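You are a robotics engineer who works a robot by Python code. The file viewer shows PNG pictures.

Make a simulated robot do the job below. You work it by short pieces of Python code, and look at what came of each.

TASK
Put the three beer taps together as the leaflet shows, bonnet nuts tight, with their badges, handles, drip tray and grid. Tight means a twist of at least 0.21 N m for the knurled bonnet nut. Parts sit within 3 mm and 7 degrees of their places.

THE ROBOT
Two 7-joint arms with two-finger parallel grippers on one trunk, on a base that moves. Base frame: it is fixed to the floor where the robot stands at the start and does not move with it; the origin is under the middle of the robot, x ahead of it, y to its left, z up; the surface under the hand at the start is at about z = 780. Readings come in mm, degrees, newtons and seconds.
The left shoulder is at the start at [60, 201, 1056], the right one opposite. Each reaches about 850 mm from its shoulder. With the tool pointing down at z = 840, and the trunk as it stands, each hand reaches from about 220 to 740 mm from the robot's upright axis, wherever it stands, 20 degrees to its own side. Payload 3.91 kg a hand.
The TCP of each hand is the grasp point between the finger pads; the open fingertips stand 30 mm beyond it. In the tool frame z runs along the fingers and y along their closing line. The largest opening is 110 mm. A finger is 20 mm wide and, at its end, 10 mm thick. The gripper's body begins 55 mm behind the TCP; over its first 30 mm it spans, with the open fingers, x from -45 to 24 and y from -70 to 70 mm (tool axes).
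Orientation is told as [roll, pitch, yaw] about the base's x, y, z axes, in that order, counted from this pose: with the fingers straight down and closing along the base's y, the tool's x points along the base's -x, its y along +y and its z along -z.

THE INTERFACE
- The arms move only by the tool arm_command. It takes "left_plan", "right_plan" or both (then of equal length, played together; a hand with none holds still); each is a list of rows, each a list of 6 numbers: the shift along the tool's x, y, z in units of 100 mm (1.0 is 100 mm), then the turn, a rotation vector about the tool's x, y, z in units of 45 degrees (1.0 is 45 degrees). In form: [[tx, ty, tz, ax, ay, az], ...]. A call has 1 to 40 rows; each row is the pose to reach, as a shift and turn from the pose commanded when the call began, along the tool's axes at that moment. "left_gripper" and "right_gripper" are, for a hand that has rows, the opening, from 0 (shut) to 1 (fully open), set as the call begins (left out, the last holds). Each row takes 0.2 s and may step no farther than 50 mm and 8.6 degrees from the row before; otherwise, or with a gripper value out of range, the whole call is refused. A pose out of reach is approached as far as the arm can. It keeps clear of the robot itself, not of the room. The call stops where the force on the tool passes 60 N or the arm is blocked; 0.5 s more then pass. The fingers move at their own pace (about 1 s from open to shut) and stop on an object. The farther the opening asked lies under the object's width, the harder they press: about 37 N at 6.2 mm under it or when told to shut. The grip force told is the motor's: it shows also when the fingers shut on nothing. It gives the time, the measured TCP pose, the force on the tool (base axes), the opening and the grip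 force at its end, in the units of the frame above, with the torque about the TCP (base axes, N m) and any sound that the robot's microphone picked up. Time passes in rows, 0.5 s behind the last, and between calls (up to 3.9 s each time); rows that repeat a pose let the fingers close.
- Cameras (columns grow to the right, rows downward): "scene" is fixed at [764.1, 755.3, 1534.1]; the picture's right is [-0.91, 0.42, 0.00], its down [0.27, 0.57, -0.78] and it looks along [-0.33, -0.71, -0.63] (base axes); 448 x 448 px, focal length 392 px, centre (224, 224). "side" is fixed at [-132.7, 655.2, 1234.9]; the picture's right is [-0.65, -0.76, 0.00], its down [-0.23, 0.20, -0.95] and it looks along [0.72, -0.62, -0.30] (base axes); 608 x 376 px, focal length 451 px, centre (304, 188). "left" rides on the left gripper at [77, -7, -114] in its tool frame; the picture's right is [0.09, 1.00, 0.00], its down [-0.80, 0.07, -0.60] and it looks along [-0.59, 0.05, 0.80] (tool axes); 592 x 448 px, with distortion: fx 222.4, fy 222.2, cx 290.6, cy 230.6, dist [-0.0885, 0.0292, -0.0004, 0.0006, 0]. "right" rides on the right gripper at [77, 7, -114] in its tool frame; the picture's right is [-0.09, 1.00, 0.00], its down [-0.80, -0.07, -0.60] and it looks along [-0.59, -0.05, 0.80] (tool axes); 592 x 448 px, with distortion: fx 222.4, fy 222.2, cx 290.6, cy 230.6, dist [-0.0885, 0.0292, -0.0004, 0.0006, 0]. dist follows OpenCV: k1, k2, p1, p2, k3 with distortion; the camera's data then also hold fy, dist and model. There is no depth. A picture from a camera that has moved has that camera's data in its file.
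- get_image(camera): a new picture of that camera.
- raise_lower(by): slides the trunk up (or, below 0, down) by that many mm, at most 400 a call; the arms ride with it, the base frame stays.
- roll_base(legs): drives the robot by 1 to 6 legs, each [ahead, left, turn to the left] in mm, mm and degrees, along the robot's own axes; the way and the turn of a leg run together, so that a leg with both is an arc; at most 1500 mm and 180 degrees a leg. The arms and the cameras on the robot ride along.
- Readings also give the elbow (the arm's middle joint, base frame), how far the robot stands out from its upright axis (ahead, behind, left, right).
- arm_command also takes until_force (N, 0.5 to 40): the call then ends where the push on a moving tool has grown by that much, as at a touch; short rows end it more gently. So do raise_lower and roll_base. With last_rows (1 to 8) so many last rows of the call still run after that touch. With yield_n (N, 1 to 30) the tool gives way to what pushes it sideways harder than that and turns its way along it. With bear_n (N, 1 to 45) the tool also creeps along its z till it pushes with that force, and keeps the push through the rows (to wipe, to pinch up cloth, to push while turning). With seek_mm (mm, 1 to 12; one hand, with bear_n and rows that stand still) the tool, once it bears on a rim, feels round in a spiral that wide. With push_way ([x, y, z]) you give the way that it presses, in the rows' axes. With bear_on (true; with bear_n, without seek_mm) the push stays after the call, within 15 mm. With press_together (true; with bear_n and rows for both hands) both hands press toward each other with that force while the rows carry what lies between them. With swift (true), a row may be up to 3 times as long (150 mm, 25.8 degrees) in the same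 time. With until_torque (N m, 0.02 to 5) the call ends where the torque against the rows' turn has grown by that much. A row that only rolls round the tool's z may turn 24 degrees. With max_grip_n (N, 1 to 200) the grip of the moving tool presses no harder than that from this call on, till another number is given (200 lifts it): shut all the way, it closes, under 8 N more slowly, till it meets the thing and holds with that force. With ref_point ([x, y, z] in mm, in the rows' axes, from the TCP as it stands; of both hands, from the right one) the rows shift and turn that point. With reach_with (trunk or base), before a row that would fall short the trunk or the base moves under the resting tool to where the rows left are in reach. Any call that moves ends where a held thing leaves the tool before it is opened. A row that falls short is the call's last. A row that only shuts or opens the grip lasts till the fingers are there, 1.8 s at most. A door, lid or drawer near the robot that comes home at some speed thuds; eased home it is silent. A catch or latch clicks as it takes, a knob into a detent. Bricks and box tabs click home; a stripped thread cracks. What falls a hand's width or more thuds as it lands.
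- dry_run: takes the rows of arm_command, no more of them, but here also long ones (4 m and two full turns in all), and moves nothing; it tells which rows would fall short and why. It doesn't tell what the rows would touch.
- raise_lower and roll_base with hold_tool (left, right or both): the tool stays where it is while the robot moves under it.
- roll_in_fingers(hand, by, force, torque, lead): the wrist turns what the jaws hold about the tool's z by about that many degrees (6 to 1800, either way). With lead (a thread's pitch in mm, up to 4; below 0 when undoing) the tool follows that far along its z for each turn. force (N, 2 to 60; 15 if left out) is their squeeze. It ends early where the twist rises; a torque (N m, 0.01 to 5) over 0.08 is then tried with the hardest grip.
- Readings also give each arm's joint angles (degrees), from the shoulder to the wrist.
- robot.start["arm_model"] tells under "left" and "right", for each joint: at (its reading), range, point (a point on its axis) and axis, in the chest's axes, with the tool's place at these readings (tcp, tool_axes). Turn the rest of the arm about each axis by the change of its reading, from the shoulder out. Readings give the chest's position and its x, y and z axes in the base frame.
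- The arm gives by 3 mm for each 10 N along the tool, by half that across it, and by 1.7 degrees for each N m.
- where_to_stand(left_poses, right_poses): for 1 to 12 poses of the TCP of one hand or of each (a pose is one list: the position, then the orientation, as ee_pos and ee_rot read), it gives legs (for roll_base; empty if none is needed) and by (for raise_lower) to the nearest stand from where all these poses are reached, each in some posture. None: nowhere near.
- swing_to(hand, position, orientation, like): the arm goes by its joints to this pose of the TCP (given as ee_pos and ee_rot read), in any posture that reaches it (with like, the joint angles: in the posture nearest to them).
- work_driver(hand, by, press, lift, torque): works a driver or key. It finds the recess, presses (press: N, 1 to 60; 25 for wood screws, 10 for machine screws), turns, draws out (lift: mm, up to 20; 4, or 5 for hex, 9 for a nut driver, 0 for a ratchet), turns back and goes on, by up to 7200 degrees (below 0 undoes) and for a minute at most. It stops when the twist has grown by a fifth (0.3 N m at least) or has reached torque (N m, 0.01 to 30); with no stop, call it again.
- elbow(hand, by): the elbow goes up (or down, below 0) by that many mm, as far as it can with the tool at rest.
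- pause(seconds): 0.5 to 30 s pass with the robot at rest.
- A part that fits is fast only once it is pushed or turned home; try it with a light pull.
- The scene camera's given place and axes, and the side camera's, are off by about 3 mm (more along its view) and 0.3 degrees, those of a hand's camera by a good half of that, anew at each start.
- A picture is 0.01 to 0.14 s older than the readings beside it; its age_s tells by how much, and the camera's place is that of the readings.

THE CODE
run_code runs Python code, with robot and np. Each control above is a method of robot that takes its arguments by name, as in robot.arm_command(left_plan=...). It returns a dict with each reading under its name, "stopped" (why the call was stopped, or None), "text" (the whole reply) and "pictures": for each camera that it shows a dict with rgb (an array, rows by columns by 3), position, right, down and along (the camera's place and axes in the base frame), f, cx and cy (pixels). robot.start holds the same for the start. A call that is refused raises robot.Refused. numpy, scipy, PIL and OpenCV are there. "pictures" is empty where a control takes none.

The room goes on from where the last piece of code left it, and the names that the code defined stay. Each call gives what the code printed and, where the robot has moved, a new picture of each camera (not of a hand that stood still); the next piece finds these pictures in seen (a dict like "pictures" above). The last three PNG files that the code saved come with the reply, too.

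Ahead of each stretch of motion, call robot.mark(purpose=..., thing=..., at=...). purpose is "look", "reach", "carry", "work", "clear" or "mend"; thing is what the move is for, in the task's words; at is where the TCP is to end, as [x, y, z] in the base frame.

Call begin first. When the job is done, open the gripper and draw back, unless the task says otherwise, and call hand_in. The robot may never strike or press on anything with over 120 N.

Request:
begin()

```text
The code runs in /workdir/runs/start0.
time_s: 0.0
left_ee_pos: [387.4, 368.7, 1197.4]
left_ee_rot: [-0.1, 0.1, 0.0]
left_contact_force: [-0.2, 0.5, -0.1]
left_wrist_torque: [0.0, -0.02, -0.01]
left_opening: 109.9
left_grasp_force: 0.1
left_joint angles: [3.1, 3.3, -3.6, 78.3, -19.8, 95.6, -9.1]
left_elbow: [81.1, 318.8, 1375.8]
right_ee_pos: [370.9, -70.9, 1182.8]
right_ee_rot: [0.0, 0.1, 0.1]
right_contact_force: [0.0, 0.7, -0.2]
right_wrist_torque: [0.01, 0.02, 0.02]
right_opening: 110.0
right_grasp_force: 0.1
right_joint angles: [-39.1, 14.2, -2.1, 86.9, -15.4, 91.2, 38.4]
right_elbow: [124.3, -265.1, 1384.9]
trunk travel left (down, up): [-500.0, 90.0]
robot x, y, heading: [0.1, -4.0, 0.1]
stands out: [433.0, 287.0, 438.0, 338.0]
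chest position: [1.9, 0.7, 1055.6]
chest axes: [[1.0, 0.0, -0.0013], [0.0, 1.0, -0.0006], [0.0013, 0.0006, 1.0]]
at 0 s; pictures: scene, right, left, side
```

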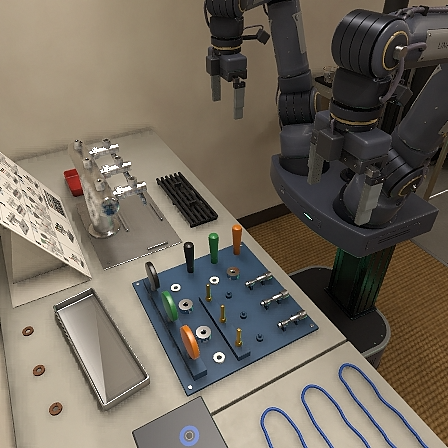

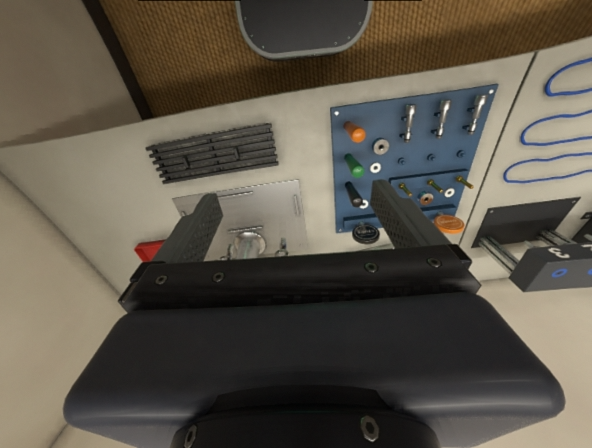

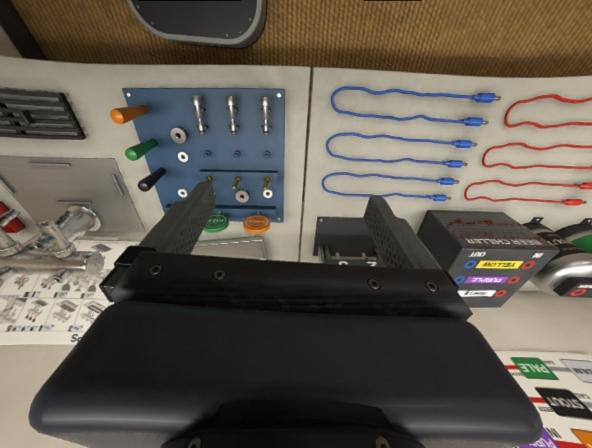

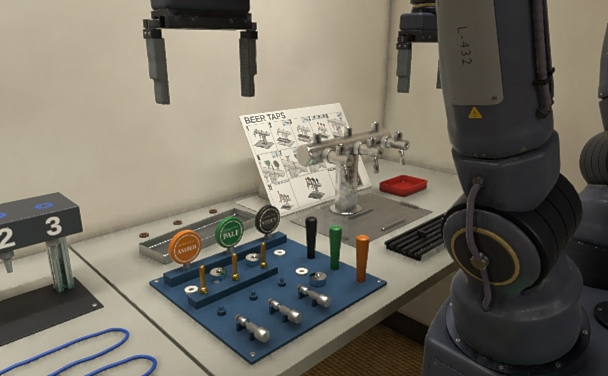

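```python
import numpy as np, cv2
from PIL import Image
st=robot.start
print(st.keys())
print(st['text'])
print(st['arm_model'])
for k,p in st['pictures'].items():
    print(k,{a:b for a,b in p.items() if a!='rgb'})
def crop(p,box,s,name):
    rgb=p['rgb'] if isinstance(p,dict) else p
    x0,y0,x1,y1=box
    im=cv2.resize(np.ascontiguousarray(rgb[y0:y1,x0:x1]),None,fx=s,fy=s,interpolation=cv2.INTER_CUBIC)
    Image.fromarray(im).save(name)
P0=st['pictures']
crop(P0['side'],(220,90,440,260),5,'a.png')
crop(P0['side'],(130,190,400,370),4,'b.png')
crop(P0['scene'],(0,120,330,420),3.5,'c.png')
```

```text
dict_keys(['stopped', 'text', 'time_s', 'left_ee_pos', 'left_ee_rot', 'left_contact_force', 'left_wrist_torque', 'left_opening', 'left_grasp_force', 'left_joint angles', 'left_elbow', 'right_ee_pos', 'right_ee_rot', 'right_contact_force', 'right_wrist_torque', 'right_opening', 'right_grasp_force', 'right_joint angles', 'right_elbow', 'trunk travel left (down, up)', 'robot x, y, heading', 'stands out', 'chest position', 'chest axes', 'pictures', 'arm_model'])
time_s: 0.0
left_ee_pos: [387.4, 368.7, 1197.4]
left_ee_rot: [-0.1, 0.1, 0.0]
left_contact_force: [-0.2, 0.5, -0.1]
left_wrist_torque: [0.0, -0.02, -0.01]
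left_opening: 109.9
left_grasp_force: 0.1
left_joint angles: [3.1, 3.3, -3.6, 78.3, -19.8, 95.6, -9.1]
left_elbow: [81.1, 318.8, 1375.8]
right_ee_pos: [370.9, -70.9, 1182.8]
right_ee_rot: [0.0, 0.1, 0.1]
right_contact_force: [0.0, 0.7, -0.2]
right_wrist_torque: [0.01, 0.02, 0.02]
right_opening: 110.0
right_grasp_force: 0.1
right_joint angles: [-39.1, 14.2, -2.1, 86.9, -15.4, 91.2, 38.4]
right_elbow: [124.3, -265.1, 1384.9]
trunk travel left (down, up): [-500.0, 90.0]
robot x, y, heading: [0.1, -4.0, 0.1]
stands out: [433.0, 287.0, 438.0, 338.0]
chest position: [1.9, 0.7, 1055.6]
chest axes: [[1.0, 0.0, -0.0013], [0.0, 1.0, -0.0006], [0.0013, 0.0006, 1.0]]
{'left': {'at': [3.14, 3.33, -3.57, 78.3, -19.8, 95.57, -9.13], 'range': [[-129.0, 129.0], [-84.0, 118.0], [-147.0, 147.0], [2.0, 152.0], [-164.0, 164.0], [-115.0, 115.0], [-172.0, 172.0]], 'point': [[58.9, 145.7, -150.8], [58.7, 200.8, 0.4], [64.4, 235.8, 95.4], [77.8, 317.3, 317.1], [175.9, 333.1, 327.0], [384.4, 366.6, 347.9], [384.5, 366.6, 277.9]], 'axis': [[-0.0012, 0.3424, 0.9396], [-0.0543, 0.9382, -0.3419], [-0.0568, -0.3448, -0.937], [-0.1163, 0.9344, -0.3368], [-0.9825, -0.1578, -0.0988], [-0.1587, 0.9873, 0.0004], [-0.0016, -0.0006, 1.0]], 'slides': [False, False, False, False, False, False, False], 'tcp': [384.7, 366.7, 142.9], 'tool_axes': [[-1.0, 0.0001, -0.0016], [0.0001, 1.0, 0.0006], [0.0016, 0.0006, -1.0]]}, 'right': {'at': [-39.13, 14.23, -2.07, 86.92, -15.38, 91.19, 38.42], 'range': [[-129.0, 129.0], [-84.0, 118.0], [-147.0, 147.0], [2.0, 152.0], [-164.0, 164.0], [-115.0, 115.0], [-172.0, 172.0]], 'point': [[58.9, -146.7, -151.0], [58.7, -202.0, 0.2], [77.9, -221.0, 97.9], [122.7, -265.3, 326.0], [200.9, -203.2, 328.2], [367.1, -71.4, 333.0], [367.2, -71.4, 263.0]], 'axis': [[0.0012, 0.3434, -0.9392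], [-0.6315, 0.7285, 0.2656], [0.1895, -0.1871, 0.9639], [-0.6039, 0.7519, 0.2647], [0.7833, 0.6212, 0.0224], [-0.6214, 0.7835, -0.0005], [0.0016, 0.0007, -1.0]], 'slides': [False, False, False, False, False, False, False], 'tcp': [367.4, -71.3, 128.0], 'tool_axes': [[-1.0, 0.0001, -0.0016], [0.0001, 1.0, 0.0007], [0.0016, 0.0007, -1.0]]}}
scene {'position': array([ 764.1,  755.3, 1534.1]), 'right': array([-0.9053,  0.4247,  0.    ]), 'down': array([ 0.2658,  0.5666, -0.78  ]), 'along': array([-0.3313, -0.7061, -0.6258]), 'f': 391.6, 'cx': 224.0, 'cy': 224.0, 'age_s': 0.069}
right {'position': array([ 293.6,  -63.1, 1296.2]), 'right': array([ 0.0893,  0.996 , -0.0027]), 'down': array([ 0.802 , -0.0704,  0.5931]), 'along': array([ 0.5905, -0.0551, -0.8051]), 'f': 222.4, 'cx': 290.6, 'cy': 230.6, 'fy': 222.2, 'dist': array([-0.0885,  0.0292, -0.0004,  0.0006,  0.    ]), 'model': 'radial', 'age_s': 0.048}
left {'position': array([ 312. ,  361.9, 1311.5]), 'right': array([-8.96e-02,  9.96e-01, -7.00e-04]), 'down': array([0.8014, 0.0725, 0.5937]), 'along': array([ 0.5913,  0.0525, -0.8047]), 'f': 222.4, 'cx': 290.6, 'cy': 230.6, 'fy': 222.2, 'dist': array([-0.0885,  0.0292, -0.0004,  0.0006,  0.    ]), 'model': 'radial', 'age_s': 0.035}
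side {'position': array([-132.7,  655.2, 1234.9]), 'right': array([-0.6511, -0.759 ,  0.    ]), 'down': array([-0.2309,  0.198 , -0.9526]), 'along': array([ 0.723 , -0.6202, -0.3042]), 'f': 450.7, 'cx': 304.0, 'cy': 188.0, 'age_s': 0.108}
at 0 s; pictures: a.png, b.png, c.png
```

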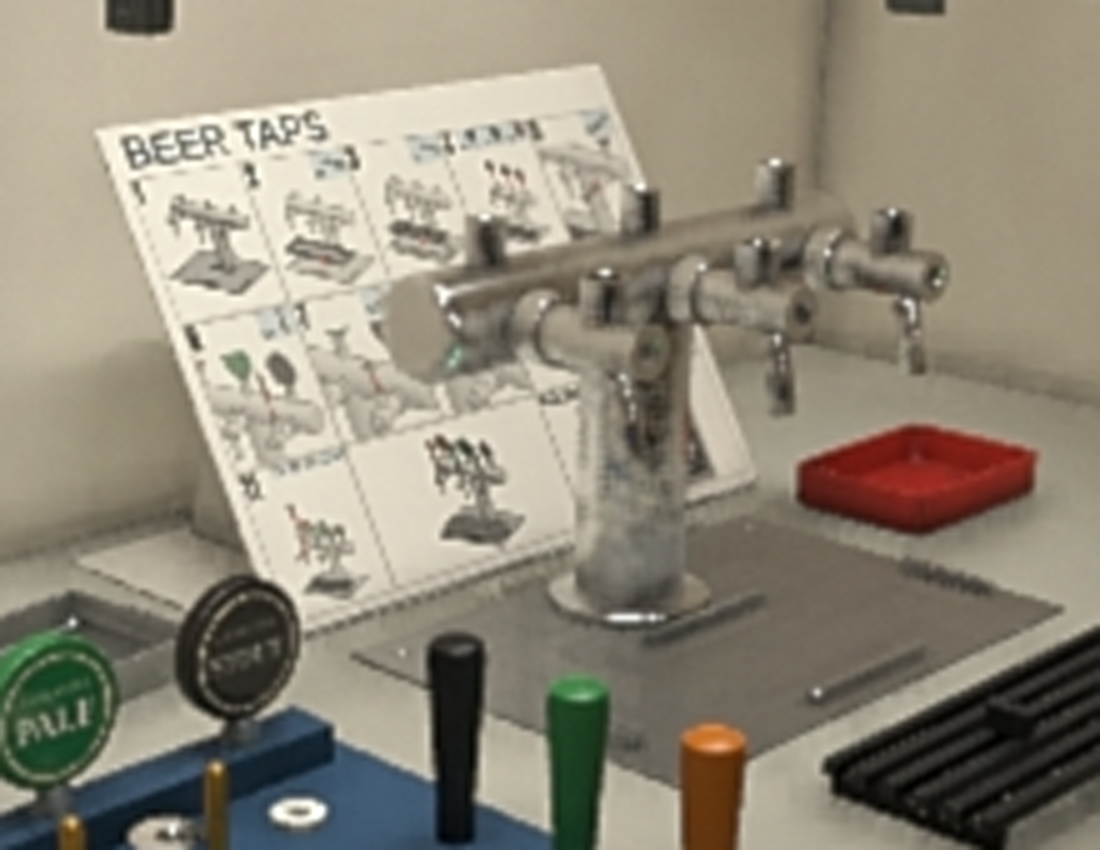

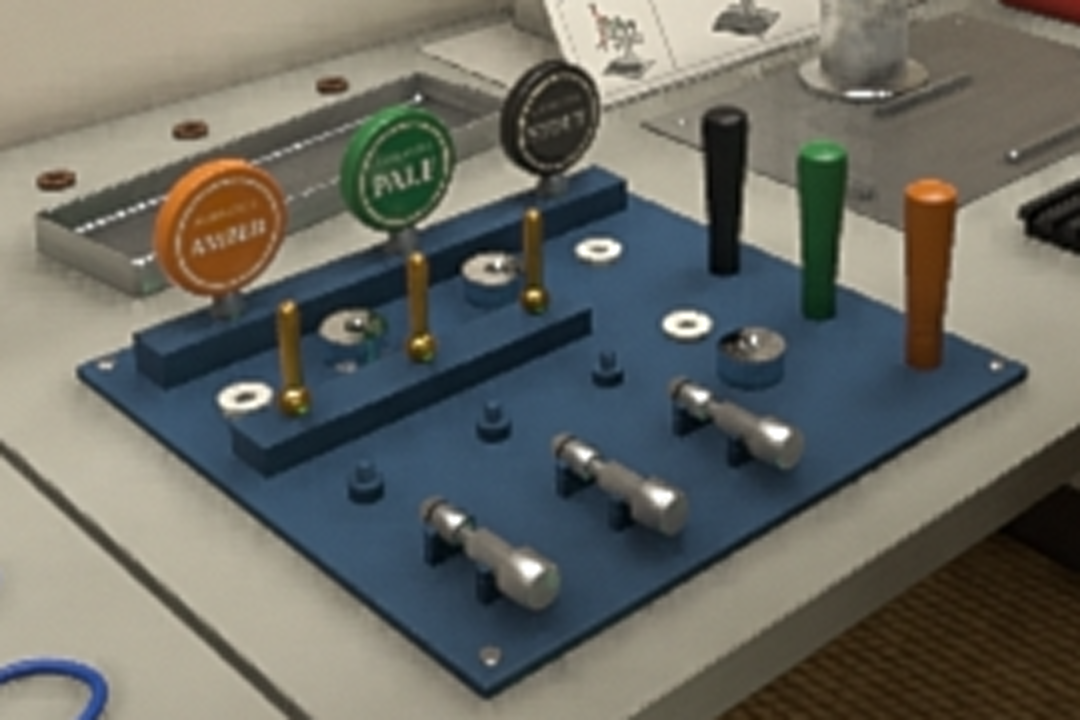

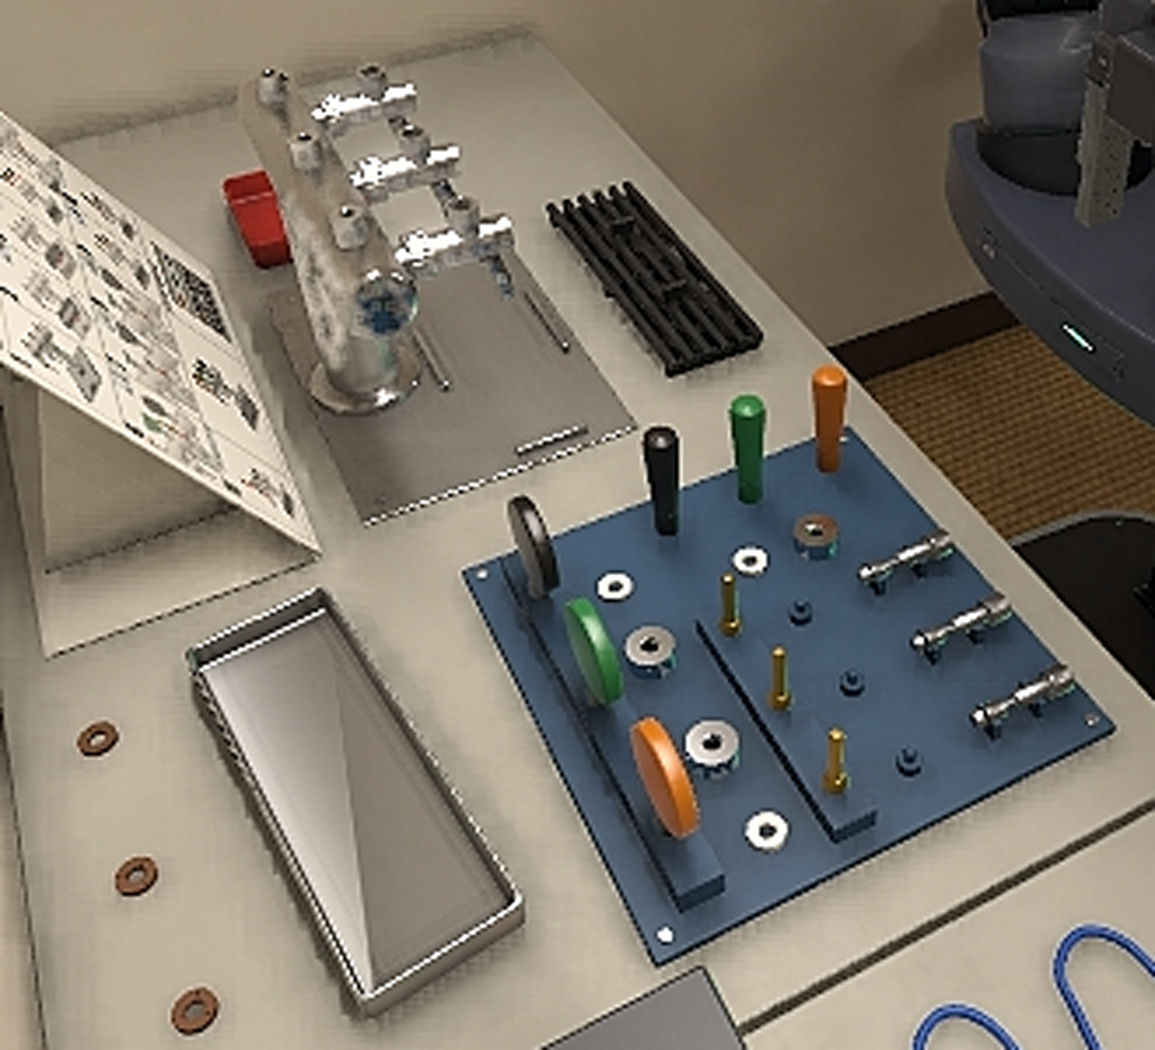

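```python
from scipy.spatial.transform import Rotation as Rot
from scipy.optimize import least_squares
def camR(p): return np.array([p['right'],p['down'],p['along']],float)
def ray(p,u,v):
    if 'dist' in p:
        K=np.array([[p['f'],0,p['cx']],[0,p['fy'],p['cy']],[0,0,1.]])
        xy=cv2.undistortPointsIter(np.array([[[u,v]]],float),K,np.array(p['dist'],float),None,None,(cv2.TERM_CRITERIA_COUNT,50,0))[0,0]
    else: xy=((u-p['cx'])/p['f'],(v-p['cy'])/p['f'])
    d=camR(p).T@np.array([xy[0],xy[1],1.]); return np.array(p['position'],float),d/np.linalg.norm(d)
def proj(p,X):
    X=np.atleast_2d(np.array(X,float)); c=(X-p['position'])@camR(p).T
    x=c[:,0]/c[:,2]; y=c[:,1]/c[:,2]
    if 'dist' in p:
        k1,k2,p1,p2,k3=p['dist']; r2=x*x+y*y; g=1+k1*r2+k2*r2*r2
        x,y=x*g+2*p1*x*y+p2*(r2+2*x*x),y*g+p1*(r2+2*y*y)+2*p2*x*y
    o=np.c_[p['f']*x+p['cx'],p.get('fy',p['f'])*y+p['cy']]
    return o
def onz(p,u,v,z):
    o,d=ray(p,u,v); return o+d*(z-o[2])/d[2]
def onplane(p,u,v,pt,n):
    o,d=ray(p,u,v); n=np.array(n,float); return o+d*((np.array(pt)-o)@n)/(d@n)
def tri(*obs):
    A=np.zeros((3,3));b=np.zeros(3);L=[]
    for p,u,v in obs:
        o,d=ray(p,u,v);M=np.eye(3)-np.outer(d,d);A+=M;b+=M@o;L.append((o,M))
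    X=np.linalg.solve(A,b); return X,[round(float(np.linalg.norm(M@(X-o))),1) for o,M in L]
np.set_printoptions(precision=2,suppress=True,linewidth=160)
S=P0['side'];C=P0['scene']
def sa(x,y): return (S,220+(x+.5)/5-.5,90+(y+.5)/5-.5)
def sb(x,y): return (S,130+(x+.5)/4-.5,190+(y+.5)/4-.5)
def sc(x,y): return (C,(x+.5)/3.5-.5,120+(y+.5)/3.5-.5)
print('blue corner near-left',tri(sb(490,655),sc(1091,720)))
print('blue corner near-right',tri(sb(996,365),sc(845,438)))
print('blue corner far-left',tri(sb(106,365),sc(666,934)))
print('orange handle top',tri(sb(931,187),sc(829,375)))
print('green handle top',tri(sb(823,149),sc(748,404)))
print('black handle top',tri(sb(725,113),sc(660,435)))
print('badge socket L',tri(sa(487,218),sc(346,212)))
print('badge socket M',tri(sa(641,188),sc(305,138)))
print('badge socket R',tri(sa(775,162),sc(271,76)))
print('neck L',tri(sa(603,274),sc(463,204)))
print('neck M',tri(sa(755,242),sc(413,131)))
print('neck R',tri(sa(891,213),sc(371,71)))
print('leaflet bottom left',tri(sa(300,640),sc(321,553)))
for n,q in dict(tl=(95,130),tr=(600,66),br=(760,482),bl=(300,640)).items(): print(n,ray(*sa(*q)))
crop(P0['left'],(0,60,320,360),3.5,'a.png')
crop(P0['right'],(130,70,510,290),3,'b.png')
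```

```text
blue corner near-left (array([349.5 , 342.14, 793.88]), [2.1, 2.1])
blue corner near-right (array([369.64,  28.99, 793.48]), [2.6, 2.6])
blue corner far-left (array([653.38, 361.27, 793.27]), [2.0, 2.0])
orange handle top (array([397.39,  51.23, 885.43]), [2.3, 2.3])
green handle top (array([465.78,  56.24, 885.09]), [2.6, 2.6])
black handle top (array([535.88,  60.32, 884.66]), [2.6, 2.6])
badge socket L (array([ 697.38, -101.13, 1022.75]), [1.8, 1.8])
badge socket M (array([ 704.63, -219.08, 1022.94]), [1.2, 1.2])
badge socket R (array([ 711.38, -335.22, 1023.  ]), [0.5, 0.5])
neck L (array([ 616.98, -103.46, 1006.75]), [1.6, 1.6])
neck M (array([ 625.17, -222.98, 1006.45]), [2.7, 2.7])
neck R (array([ 632.65, -343.43, 1005.18]), [2.1, 2.1])
leaflet bottom left (array([775.89, -35.84, 785.55]), [1.4, 1.4])
tl (array([-132.7,  655.2, 1234.9]), array([ 0.84, -0.53, -0.15]))
tr (array([-132.7,  655.2, 1234.9]), array([ 0.7 , -0.7 , -0.12]))
br (array([-132.7,  655.2, 1234.9]), array([ 0.62, -0.73, -0.3 ]))
bl (array([-132.7,  655.2, 1234.9]), array([ 0.74, -0.56, -0.37]))
at 0 s; pictures: a.png, b.png
```

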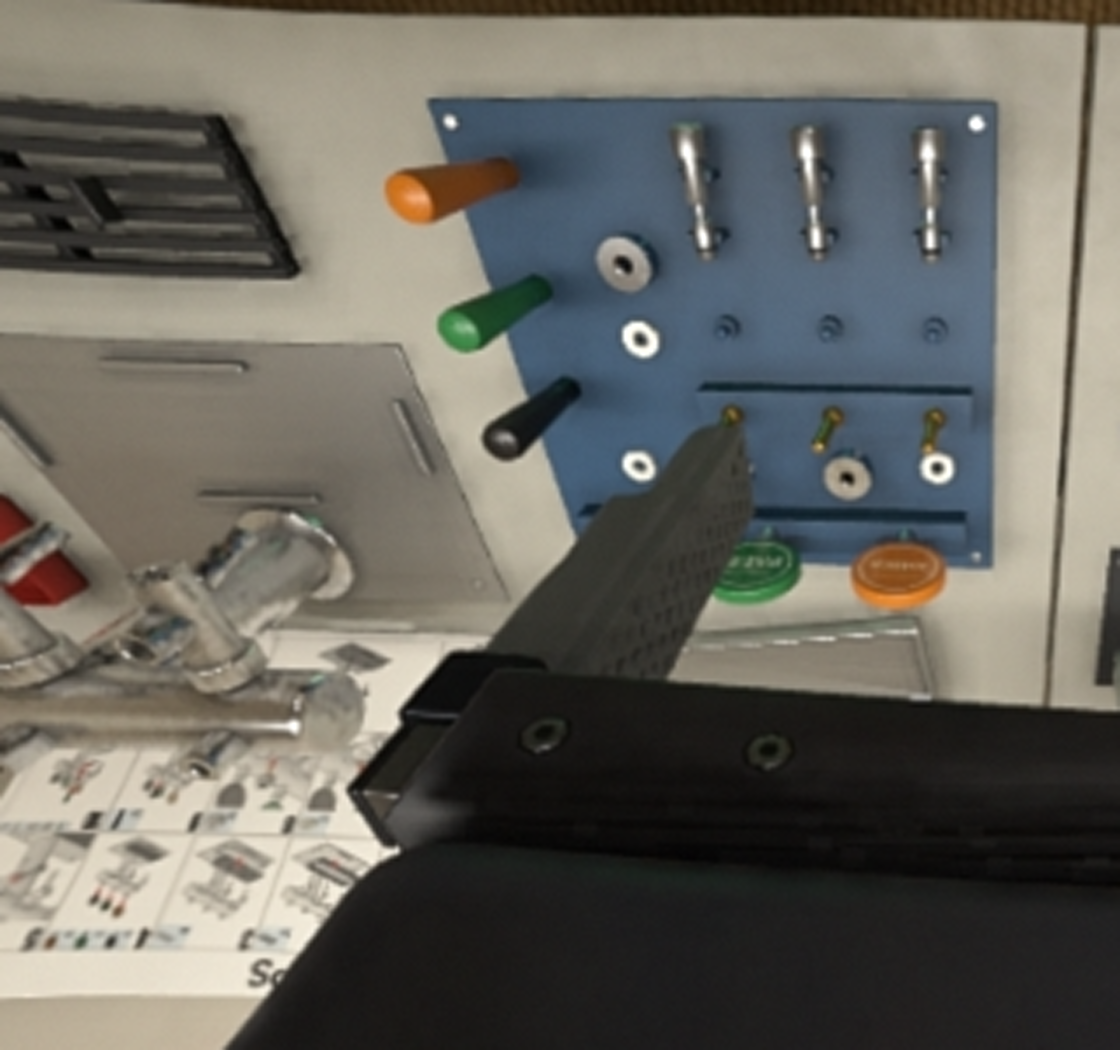

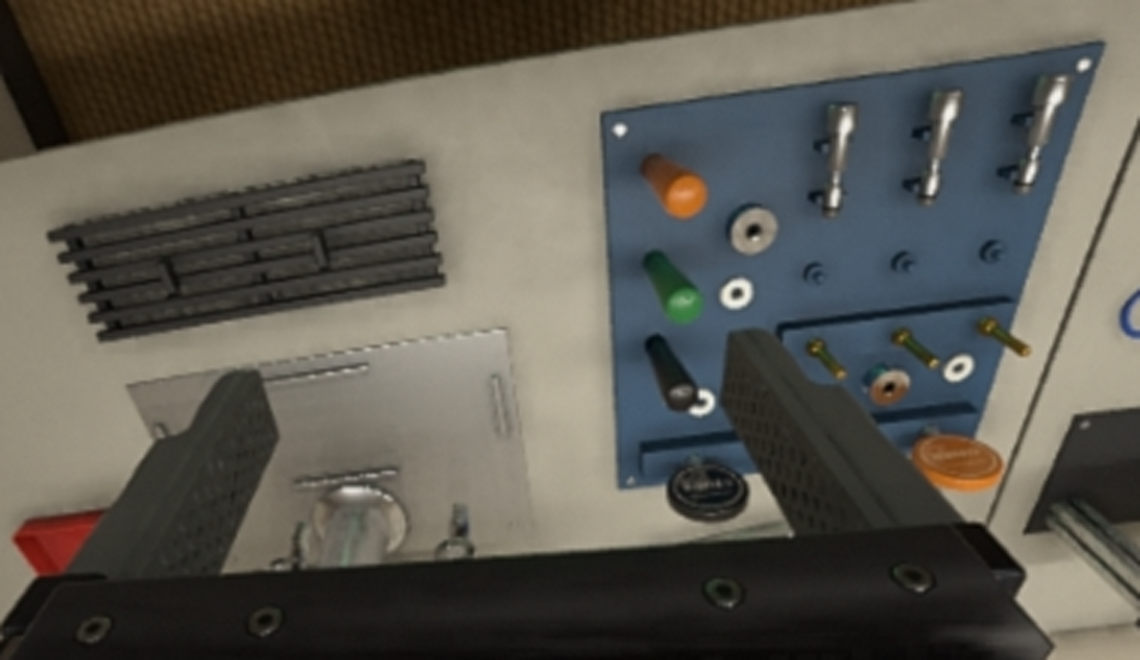

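```python
bl=onz(*sa(300,640),786); br=onz(*sa(760,482),786); print(bl,br,np.linalg.norm(bl-br))
e=(br-bl)/np.linalg.norm(br-bl)
tl=onplane(*sa(95,130),bl,e); tr=onplane(*sa(600,66),br,e); print(tl,tr,np.linalg.norm(tl-bl))
R0=np.diag([-1.,1,-1])
def rpy2R(r): return Rot.from_euler('xyz',r,degrees=True).as_matrix()@R0
def R2rpy(R): return Rot.from_matrix(R@R0.T).as_euler('xyz',degrees=True)
last=dict(st)
cmd={h:(np.array(st[h+'_ee_pos'],float),rpy2R(st[h+'_ee_rot'])) for h in('left','right')}
def row(h,p,R,base=None):
    p0,Rr=base if base is not None else cmd[h]
    return list(Rr.T@(np.array(p,float)-p0)/100)+list(Rot.from_matrix(Rr.T@R).as_rotvec(degrees=True)/45)
def dry(h,poses):
    r=robot.dry_run(**{h+'_plan':[row(h,p,R) for p,R in poses]}); print(r['text']); return r
for pos,pitch in (([740,-230,1110],-30),([760,-230,1100],-20),([700,-230,1110],-40)):
    dry('right',[(pos,rpy2R([0,pitch,0]))])
print(rpy2R([0,-30,0]))
for q in ((320,597),(192,657),(370,1003),(522,910)): print('tray',onz(*sc(*q),808))
for q in ((548,207),(632,187),(762,340),(672,370)): print('grid',onz(*sc(*q),800))
for q in ((97,738),(136,875),(195,1010)): print('ring',onz(*sc(*q),790))
for q in ((365,523),(635,428)): print('plate',onz(*sc(*q),790))
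```

```text
[776.8  -37.69 786.  ] [ 804.64 -444.59  786.  ] 407.85026681133536
[ 942.19  -26.37 1044.75] [ 953.33 -434.41 1046.43] 307.3002026092426
every row is in reach
right hand would fall short: row 1 (row 1: joint 4 at its end (1 is at the shoulder); short by 33.0 mm and 1.0 degrees; no clear posture reaches the last pose from here; it does with the base 100.0 mm ahead and 0.0 to the left; it does with the tool turned by [0.0, -30.0, 0.0] degrees about the base axes; with reach_with the robot looks for a place from which the rows are in reach)
every row is in reach
[[-0.87  0.    0.5 ]
 [ 0.    1.    0.  ]
 [-0.5   0.   -0.87]]
tray [784.17  32.29 808.  ]
tray [871.51  49.85 808.  ]
tray [813.05 335.88 808.  ]
tray [723.93 318.87 808.  ]
grid [ 482.81 -402.61  800.  ]
grid [ 393.6  -402.88  800.  ]
grid [ 378.89 -113.65  800.  ]
grid [ 465.58 -108.13  800.  ]
ring [937.78  75.72 790.  ]
ring [923.66 189.4  790.  ]
ring [901.72 288.73 790.  ]
plate [740.05 -46.55 790.  ]
plate [516.76 -62.15 790.  ]
at 0 s; pictures: scene, side
```

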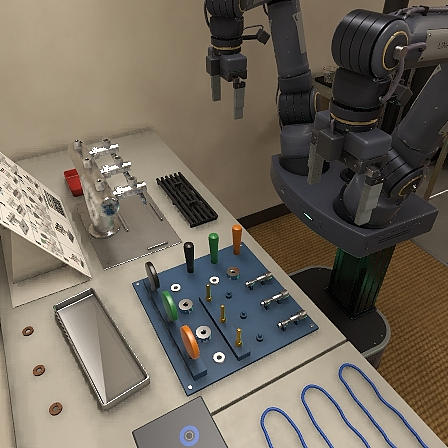

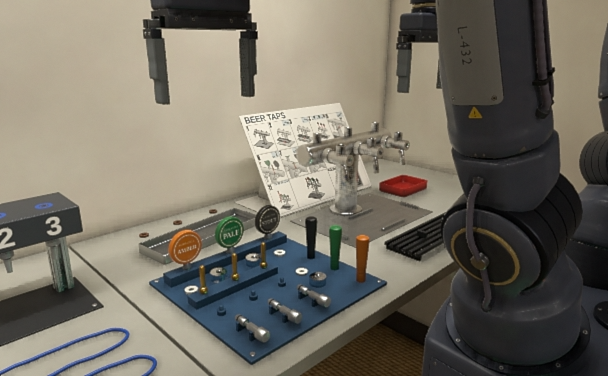

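```python
print('chest light',onplane(C,308,217,[0,0,0],[0,1,0]))
print('chest bottom front',onplane(C,312,230,[0,0,0],[0,1,0]))
print('chest top front',onplane(C,303,195,[0,0,0],[0,1,0]))
RR=P0['right'];LL=P0['left']
print('base front',tri((RR,303,58),(LL,185,42)), onz(RR,303,58,200),onz(RR,303,58,300))
for u,v in((0,147),(150,119),(330,88),(536,50)): print('edge',onz(RR,u,v,788))
for u,v in((0,57),(310,67),(590,78)): print('edge',onz(LL,u,v,788))
crop(S,(280,200,608,376),3.5,'a.png')
crop(C,(230,140,448,400),4,'b.png')
print(robot.where_to_stand(left_poses=[[800,184,810,0,0,0],[570,-220,810,0,0,0],[400,300,815,0,0,0]],right_poses=[[705,-340,1090,0,0,0],[400,50,870,0,0,0],[620,-100,1120,0,0,0]])['text'])
```

```text
chest light [123.44   0.   794.83]
chest bottom front [ 98.28   0.   733.92]
chest top front [155.63   0.   886.38]
base front (array([249.39, -17.95, 327.38]), [1.6, 1.6]) [245.44 -12.1  200.  ] [249.83 -16.76 300.  ]
edge [ 365.35 -754.    788.  ]
edge [ 342.66 -372.89  788.  ]
edge [324.87  10.68 788.  ]
edge [295.74 386.95 788.  ]
edge [ 337.47 -192.7   788.  ]
edge [298.55 398.07 788.  ]
edge [267.02 955.53 788.  ]
legs: [[150.0, -75.0, 0.0]]
by: 0.0
at 0 s; pictures: scene, side, a.png, b.png
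```

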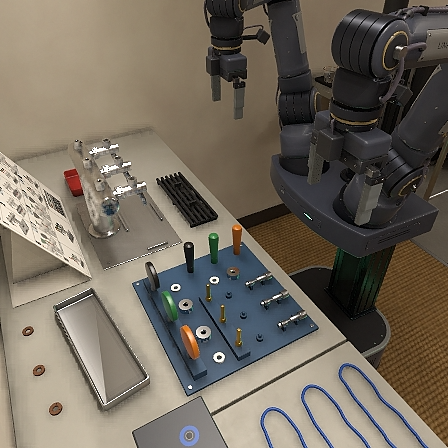

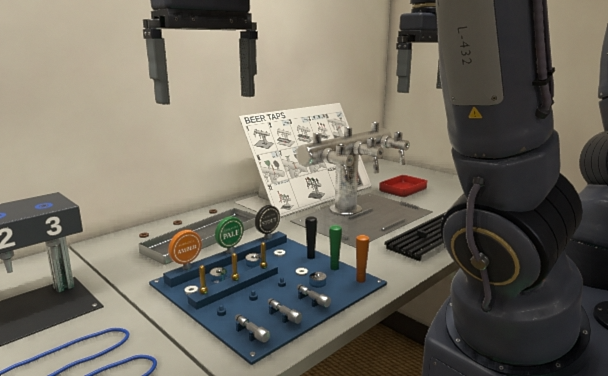

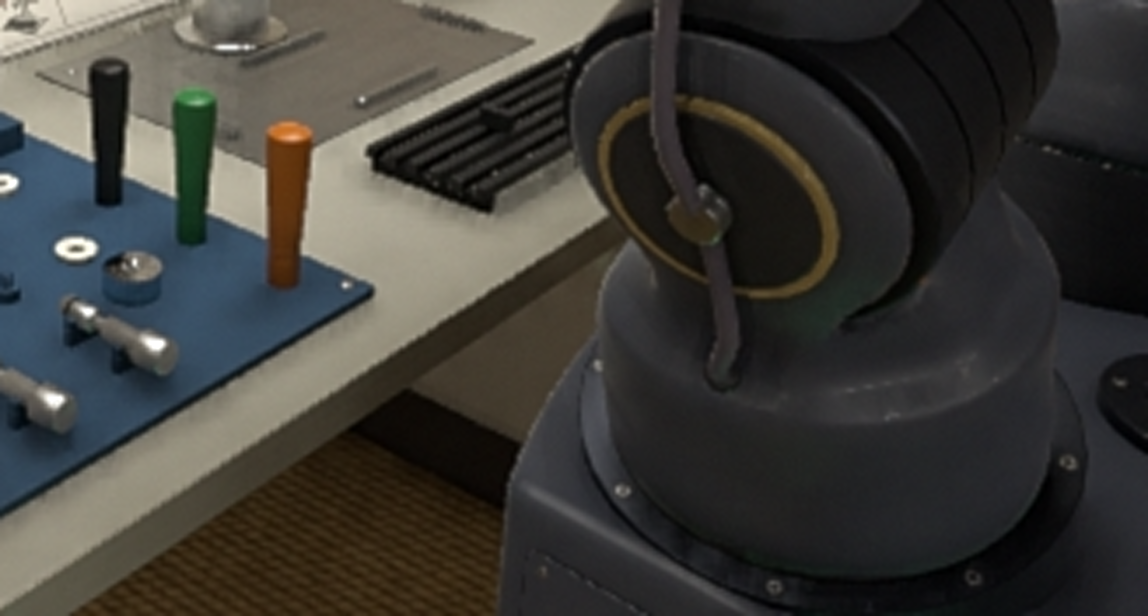

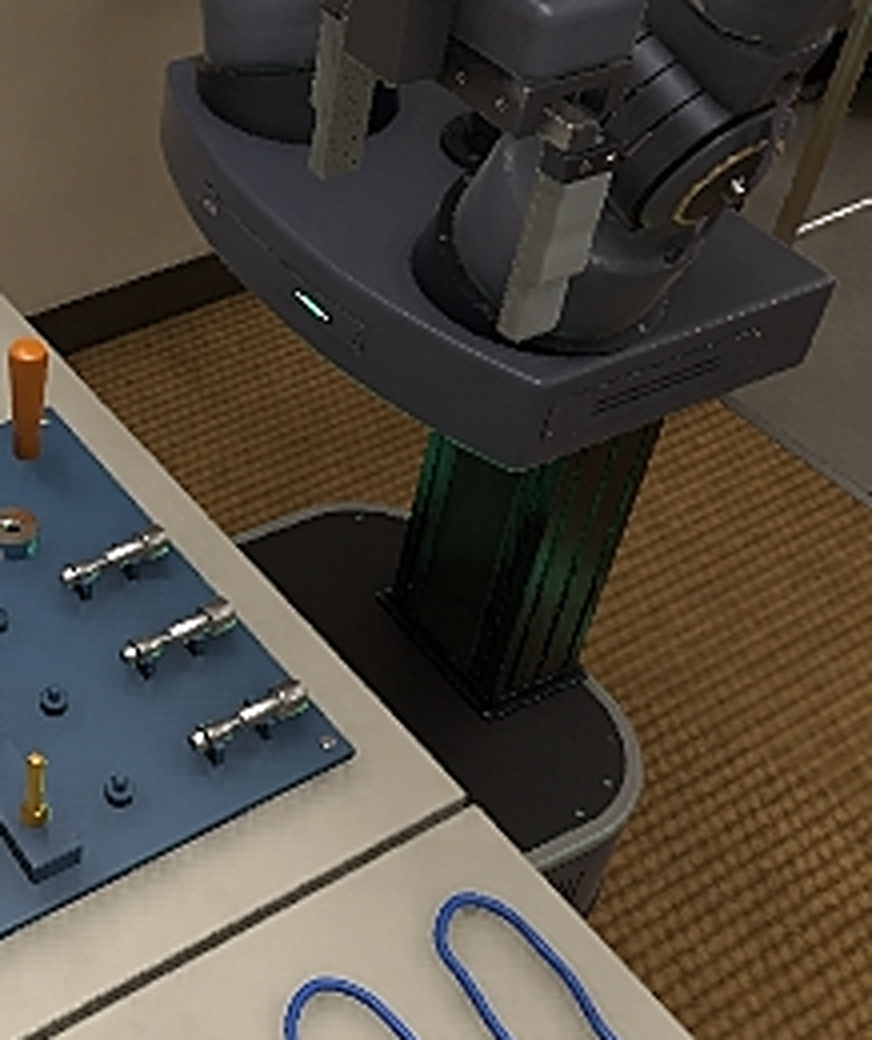

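```python
import pickle
from scipy.spatial.transform import Slerp
PIC={}
def upd(r,show=True):
    global last
    for k,v in r.items():
        if k not in('pictures',): last[k]=v
    if show:
        s='t=%.1f stop=%s'%(r.get('time_s',-1),r.get('stopped'))
        print(s)
        for h in (show if isinstance(show,(list,tuple)) else ('left','right')):
            if h+'_ee_pos' in r: print(' ',h,r[h+'_ee_pos'],r[h+'_ee_rot'],'F',r[h+'_contact_force'],'T',r[h+'_wrist_torque'],'open',r[h+'_opening'],r[h+'_grasp_force'],'q',r[h+'_joint angles'])
        extra=[l for l in r['text'].split('\n') if not any(l.startswith(x) for x in('time_s','left_','right_','trunk travel','robot x','stands out','chest '))]
        if extra: print('  |',' | '.join(extra))
    return r
def pose(h): return np.array(last[h+'_ee_pos'],float),rpy2R(last[h+'_ee_rot'])
def asR(r): 
    r=np.array(r,float); return r if r.shape==(3,3) else rpy2R(r)
def dense(p0,Ra,wps,rad=40):
    # dense path through waypoints, corners rounded
    Ps=[np.array(p0,float)]+[np.array(w[0],float) for w in wps]; Rs=[Ra]+[asR(w[1]) for w in wps]
    L=[max(np.linalg.norm(Ps[i+1]-Ps[i]),np.degrees(Rot.from_matrix(Rs[i].T@Rs[i+1]).magnitude())*50/8.6,1e-3) for i in range(len(wps))]
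    s=np.r_[0,np.cumsum(L)]; sl=Slerp(s,Rot.from_matrix(np.array(Rs))); Ps=np.array(Ps)
    lin=lambda t: np.array([np.interp(t,s,Ps[:,k]) for k in range(3)])
    def f(t):
        t=min(max(t,0),s[-1])
        for i in range(1,len(s)-1):
            r=min(wps[i-1][2] if len(wps[i-1])>2 else rad,L[i-1]/2,L[i]/2)
            if abs(t-s[i])<r:
                u=(t-s[i]+r)/(2*r); a,b=s[i]-r,s[i]+r
                p=(1-u)**2*lin(a)+2*u*(1-u)*Ps[i]+u*u*lin(b)
                Ri=Rot.from_matrix(Rs[i]); va=(Ri.inv()*sl(a)).as_rotvec(); vb=(Ri.inv()*sl(b)).as_rotvec()
                return p,(Ri*Rot.from_rotvec((1-u)**2*va+u*u*vb)).as_matrix()
        return lin(t),sl(t).as_matrix()
    return f,s[-1]
def prof(n,ramp=2):
    w=np.ones(n)
    for i in range(min(ramp,n)):
        k=(i+1)/(ramp+1); w[i]=min(w[i],k); w[n-1-i]=min(w[n-1-i],k)
    return np.cumsum(w)/w.sum(),w.max()/w.sum()
def plan(h,wps,step=44,n=None,ramp=2):
    b=pose(h); f,L=dense(b[0],b[1],wps)
    m=1
    while prof(m,ramp)[1]*L>step: m+=1
    if n: m=max(m,n)
    return [row(h,*f(t*L),base=b) for t in prof(m,ramp)[0]]
def go(left=None,right=None,lg=None,rg=None,step=44,hold=0,ramp=2,dryrun=False,tag=None,**kw):
    W={h:w for h,w in(('left',left),('right',right)) if w is not None}
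    n=max(len(plan(h,w,step,ramp=ramp)) for h,w in W.items())
    A={h+'_plan':plan(h,w,step,n,ramp) for h,w in W.items()}
    for k in A: A[k]=[[float(x) for x in r] for r in A[k]+[A[k][-1]]*hold]
    if dryrun:
        r=robot.dry_run(**A); print(n,'rows:',r['text']); return r
    if lg is not None: A['left_gripper']=lg/110
    if rg is not None: A['right_gripper']=rg/110
    r=upd(robot.arm_command(**A,**kw),show=list(W))
    if tag: snap(tag,list(W))
    return r
def snap(tag,cams):
    for c in cams:
        r=robot.get_image(camera=c); p=r['pictures'][c]
        if c in('left','right'): p['tcp']=pose(c)
        PIC[tag+'_'+c]=p
robot.mark(purpose='reach',thing='drip tray and leaflet (stand nearer the counter)',at=[507,294,1197])
r=upd(robot.roll_base(legs=[[120,-75,0]])); print(r['robot x, y, heading'],r['chest position'])
```

```text
t=1.7 stop=None
  left [508.6, 294.4, 1197.0] [-0.2, 0.2, 0.1] F [-0.1, -0.3, -0.6] T [0.0, 0.03, 0.01] open 109.9 0.1 q [3.2, 3.4, -3.6, 78.2, -19.8, 95.7, -9.2]
  right [493.5, -143.4, 1182.7] [-0.2, 0.2, 0.1] F [-0.4, 0.5, -0.1] T [0.02, 0.05, 0.02] open 110.0 0.1 q [-39.1, 14.3, -2.1, 86.8, -15.4, 91.3, 38.4]
[122.8, -72.7, 0.3] [123.9, -75.8, 1055.9]
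at 2 s; pictures: scene, right, left, side
```

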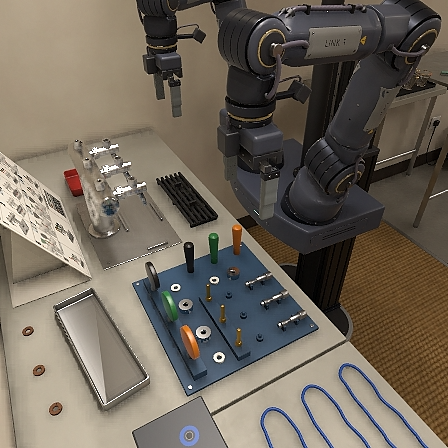

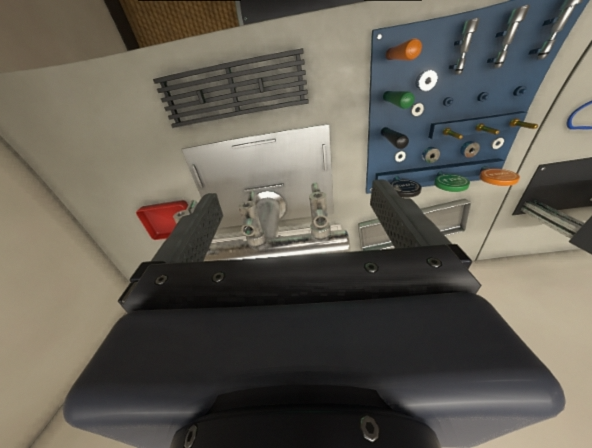

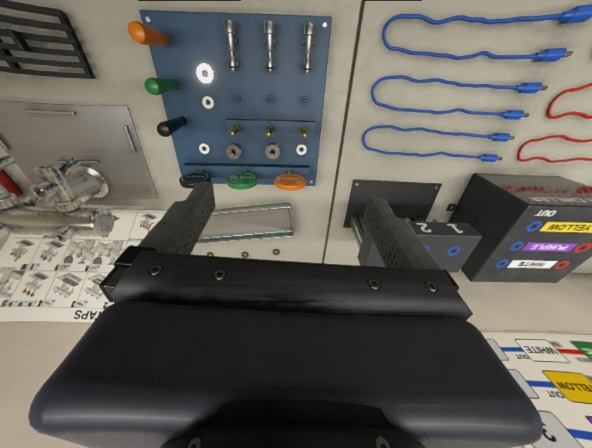

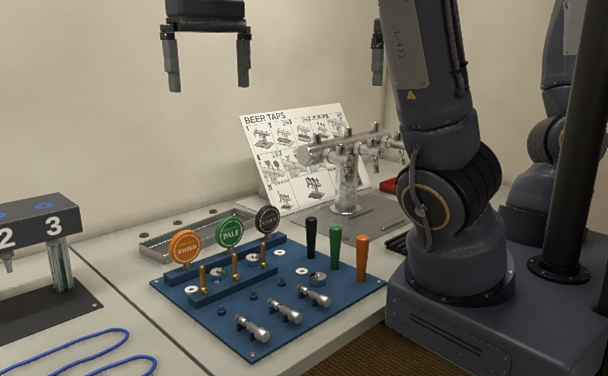

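```python
for c in seen: PIC['b1_'+c]=seen[c]
CAMT={'left':np.array([77,-7,-114.]),'right':np.array([77,7,-114.])}
def camtcp(h,c,rpy): R=asR(rpy); return np.array(c,float)-R@CAMT[h]
A=(camtcp('right',[575,-225,1220],[0,-8,0]),[0,-8,0]); B=(camtcp('right',[715,-235,1092],[0,-30,0]),[0,-30,0])
print(A,B)
go(right=[A,B],dryrun=True)
robot.mark(purpose='look',thing='leaflet and taps',at=[float(x) for x in A[0]])
go(right=[A],tag='l1')
crop(PIC['l1_right'],(60,20,520,280),2.5,'a.png')
```

```text
(array([ 667.12, -232.  , 1117.83]), [0, -8, 0]) (array([ 838.68, -242.  , 1031.77]), [0, -30, 0])
12 rows: every row is in reach
t=4.2 stop=None
  right [666.6, -230.6, 1119.8] [0.3, -8.0, 0.3] F [0.1, 0.1, 0.0] T [-0.01, 0.0, 0.0] open 110.0 0.0 q [-20.9, 29.5, -7.9, 71.4, -17.6, 76.7, 16.3]
  | right joints allow a turn about the tool's z of: [200.0, -200.0]
at 4 s; pictures: scene, right, side, a.png
```

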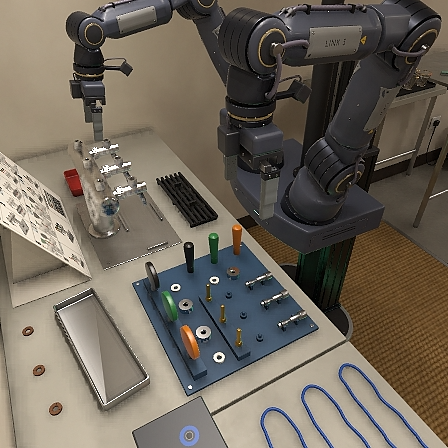

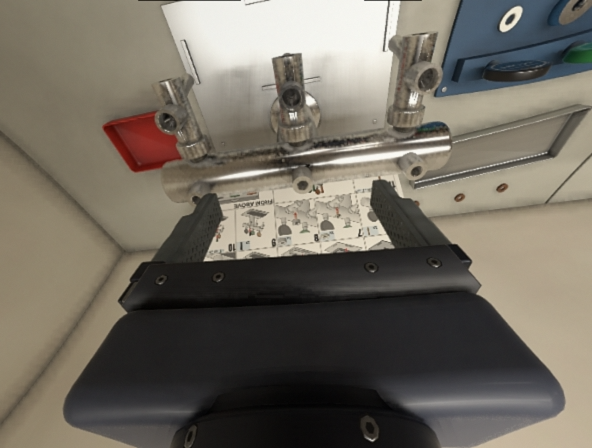

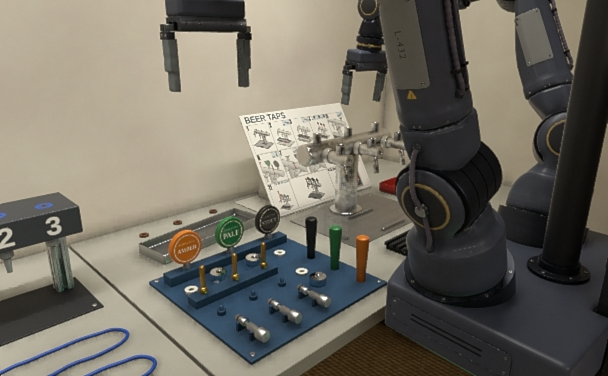

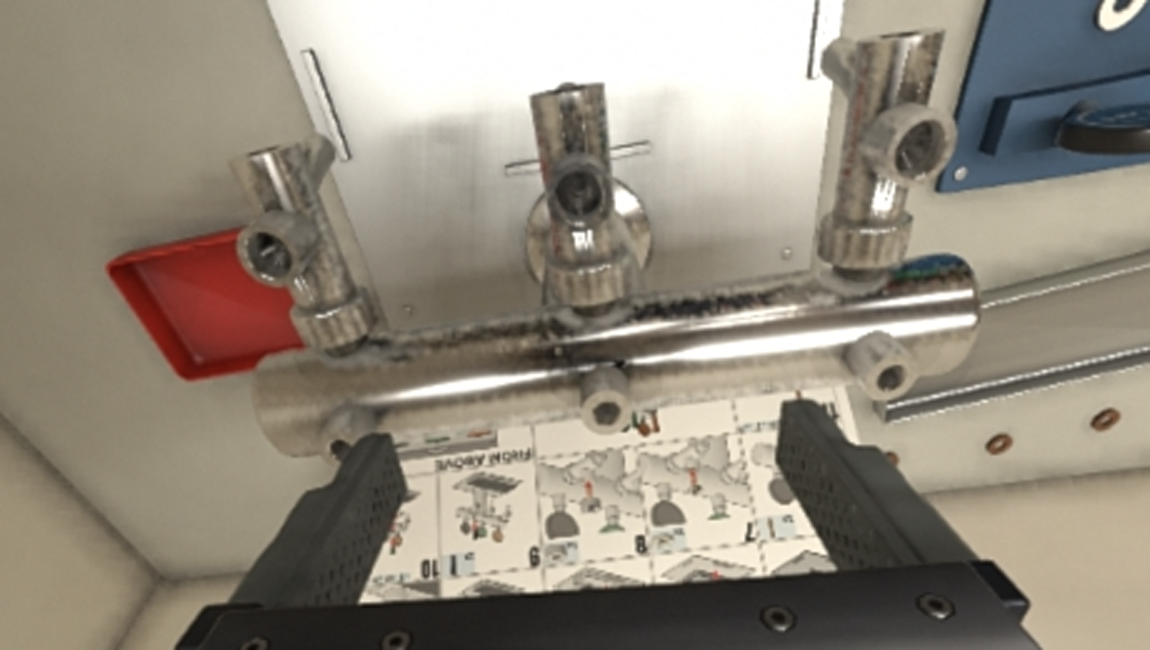

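```python
B=(camtcp('right',[725,-235,1092],[0,-28,0]),[0,-28,0])
robot.mark(purpose='look',thing='leaflet',at=[float(x) for x in B[0]])
go(right=[B],tag='l2')
def rect(p,o,ex,ey,w,h,s,name=None):
    X,Y=np.meshgrid((np.arange(int(w*s))+.5)/s,(np.arange(int(h*s))+.5)/s)
    Pw=np.array(o)+X.reshape(-1,1)*np.array(ex)+Y.reshape(-1,1)*np.array(ey)
    uv=proj(p,Pw).astype(np.float32)
    im=cv2.remap(np.ascontiguousarray(p['rgb']),uv[:,0].reshape(X.shape),uv[:,1].reshape(X.shape),cv2.INTER_CUBIC)
    if name: Image.fromarray(im).save(name)
    return im
ey=(bl-tl)/np.linalg.norm(bl-tl)
rect(PIC['l2_right'],tl-10*e-10*ey,e,ey,450,330,3.2,'a.png');
```

```text
t=6.0 stop=None
  right [846.6, -243.8, 1027.1] [-0.5, -28.1, 0.0] F [0.2, -0.3, -0.5] T [0.0, 0.01, 0.0] open 110.0 0.0 q [-11.8, 52.8, -8.6, 50.9, -19.5, 51.6, 12.2]
  | right joints allow a turn about the tool's z of: [180.0, -200.0]
at 6 s; pictures: scene, right, side, a.png
```

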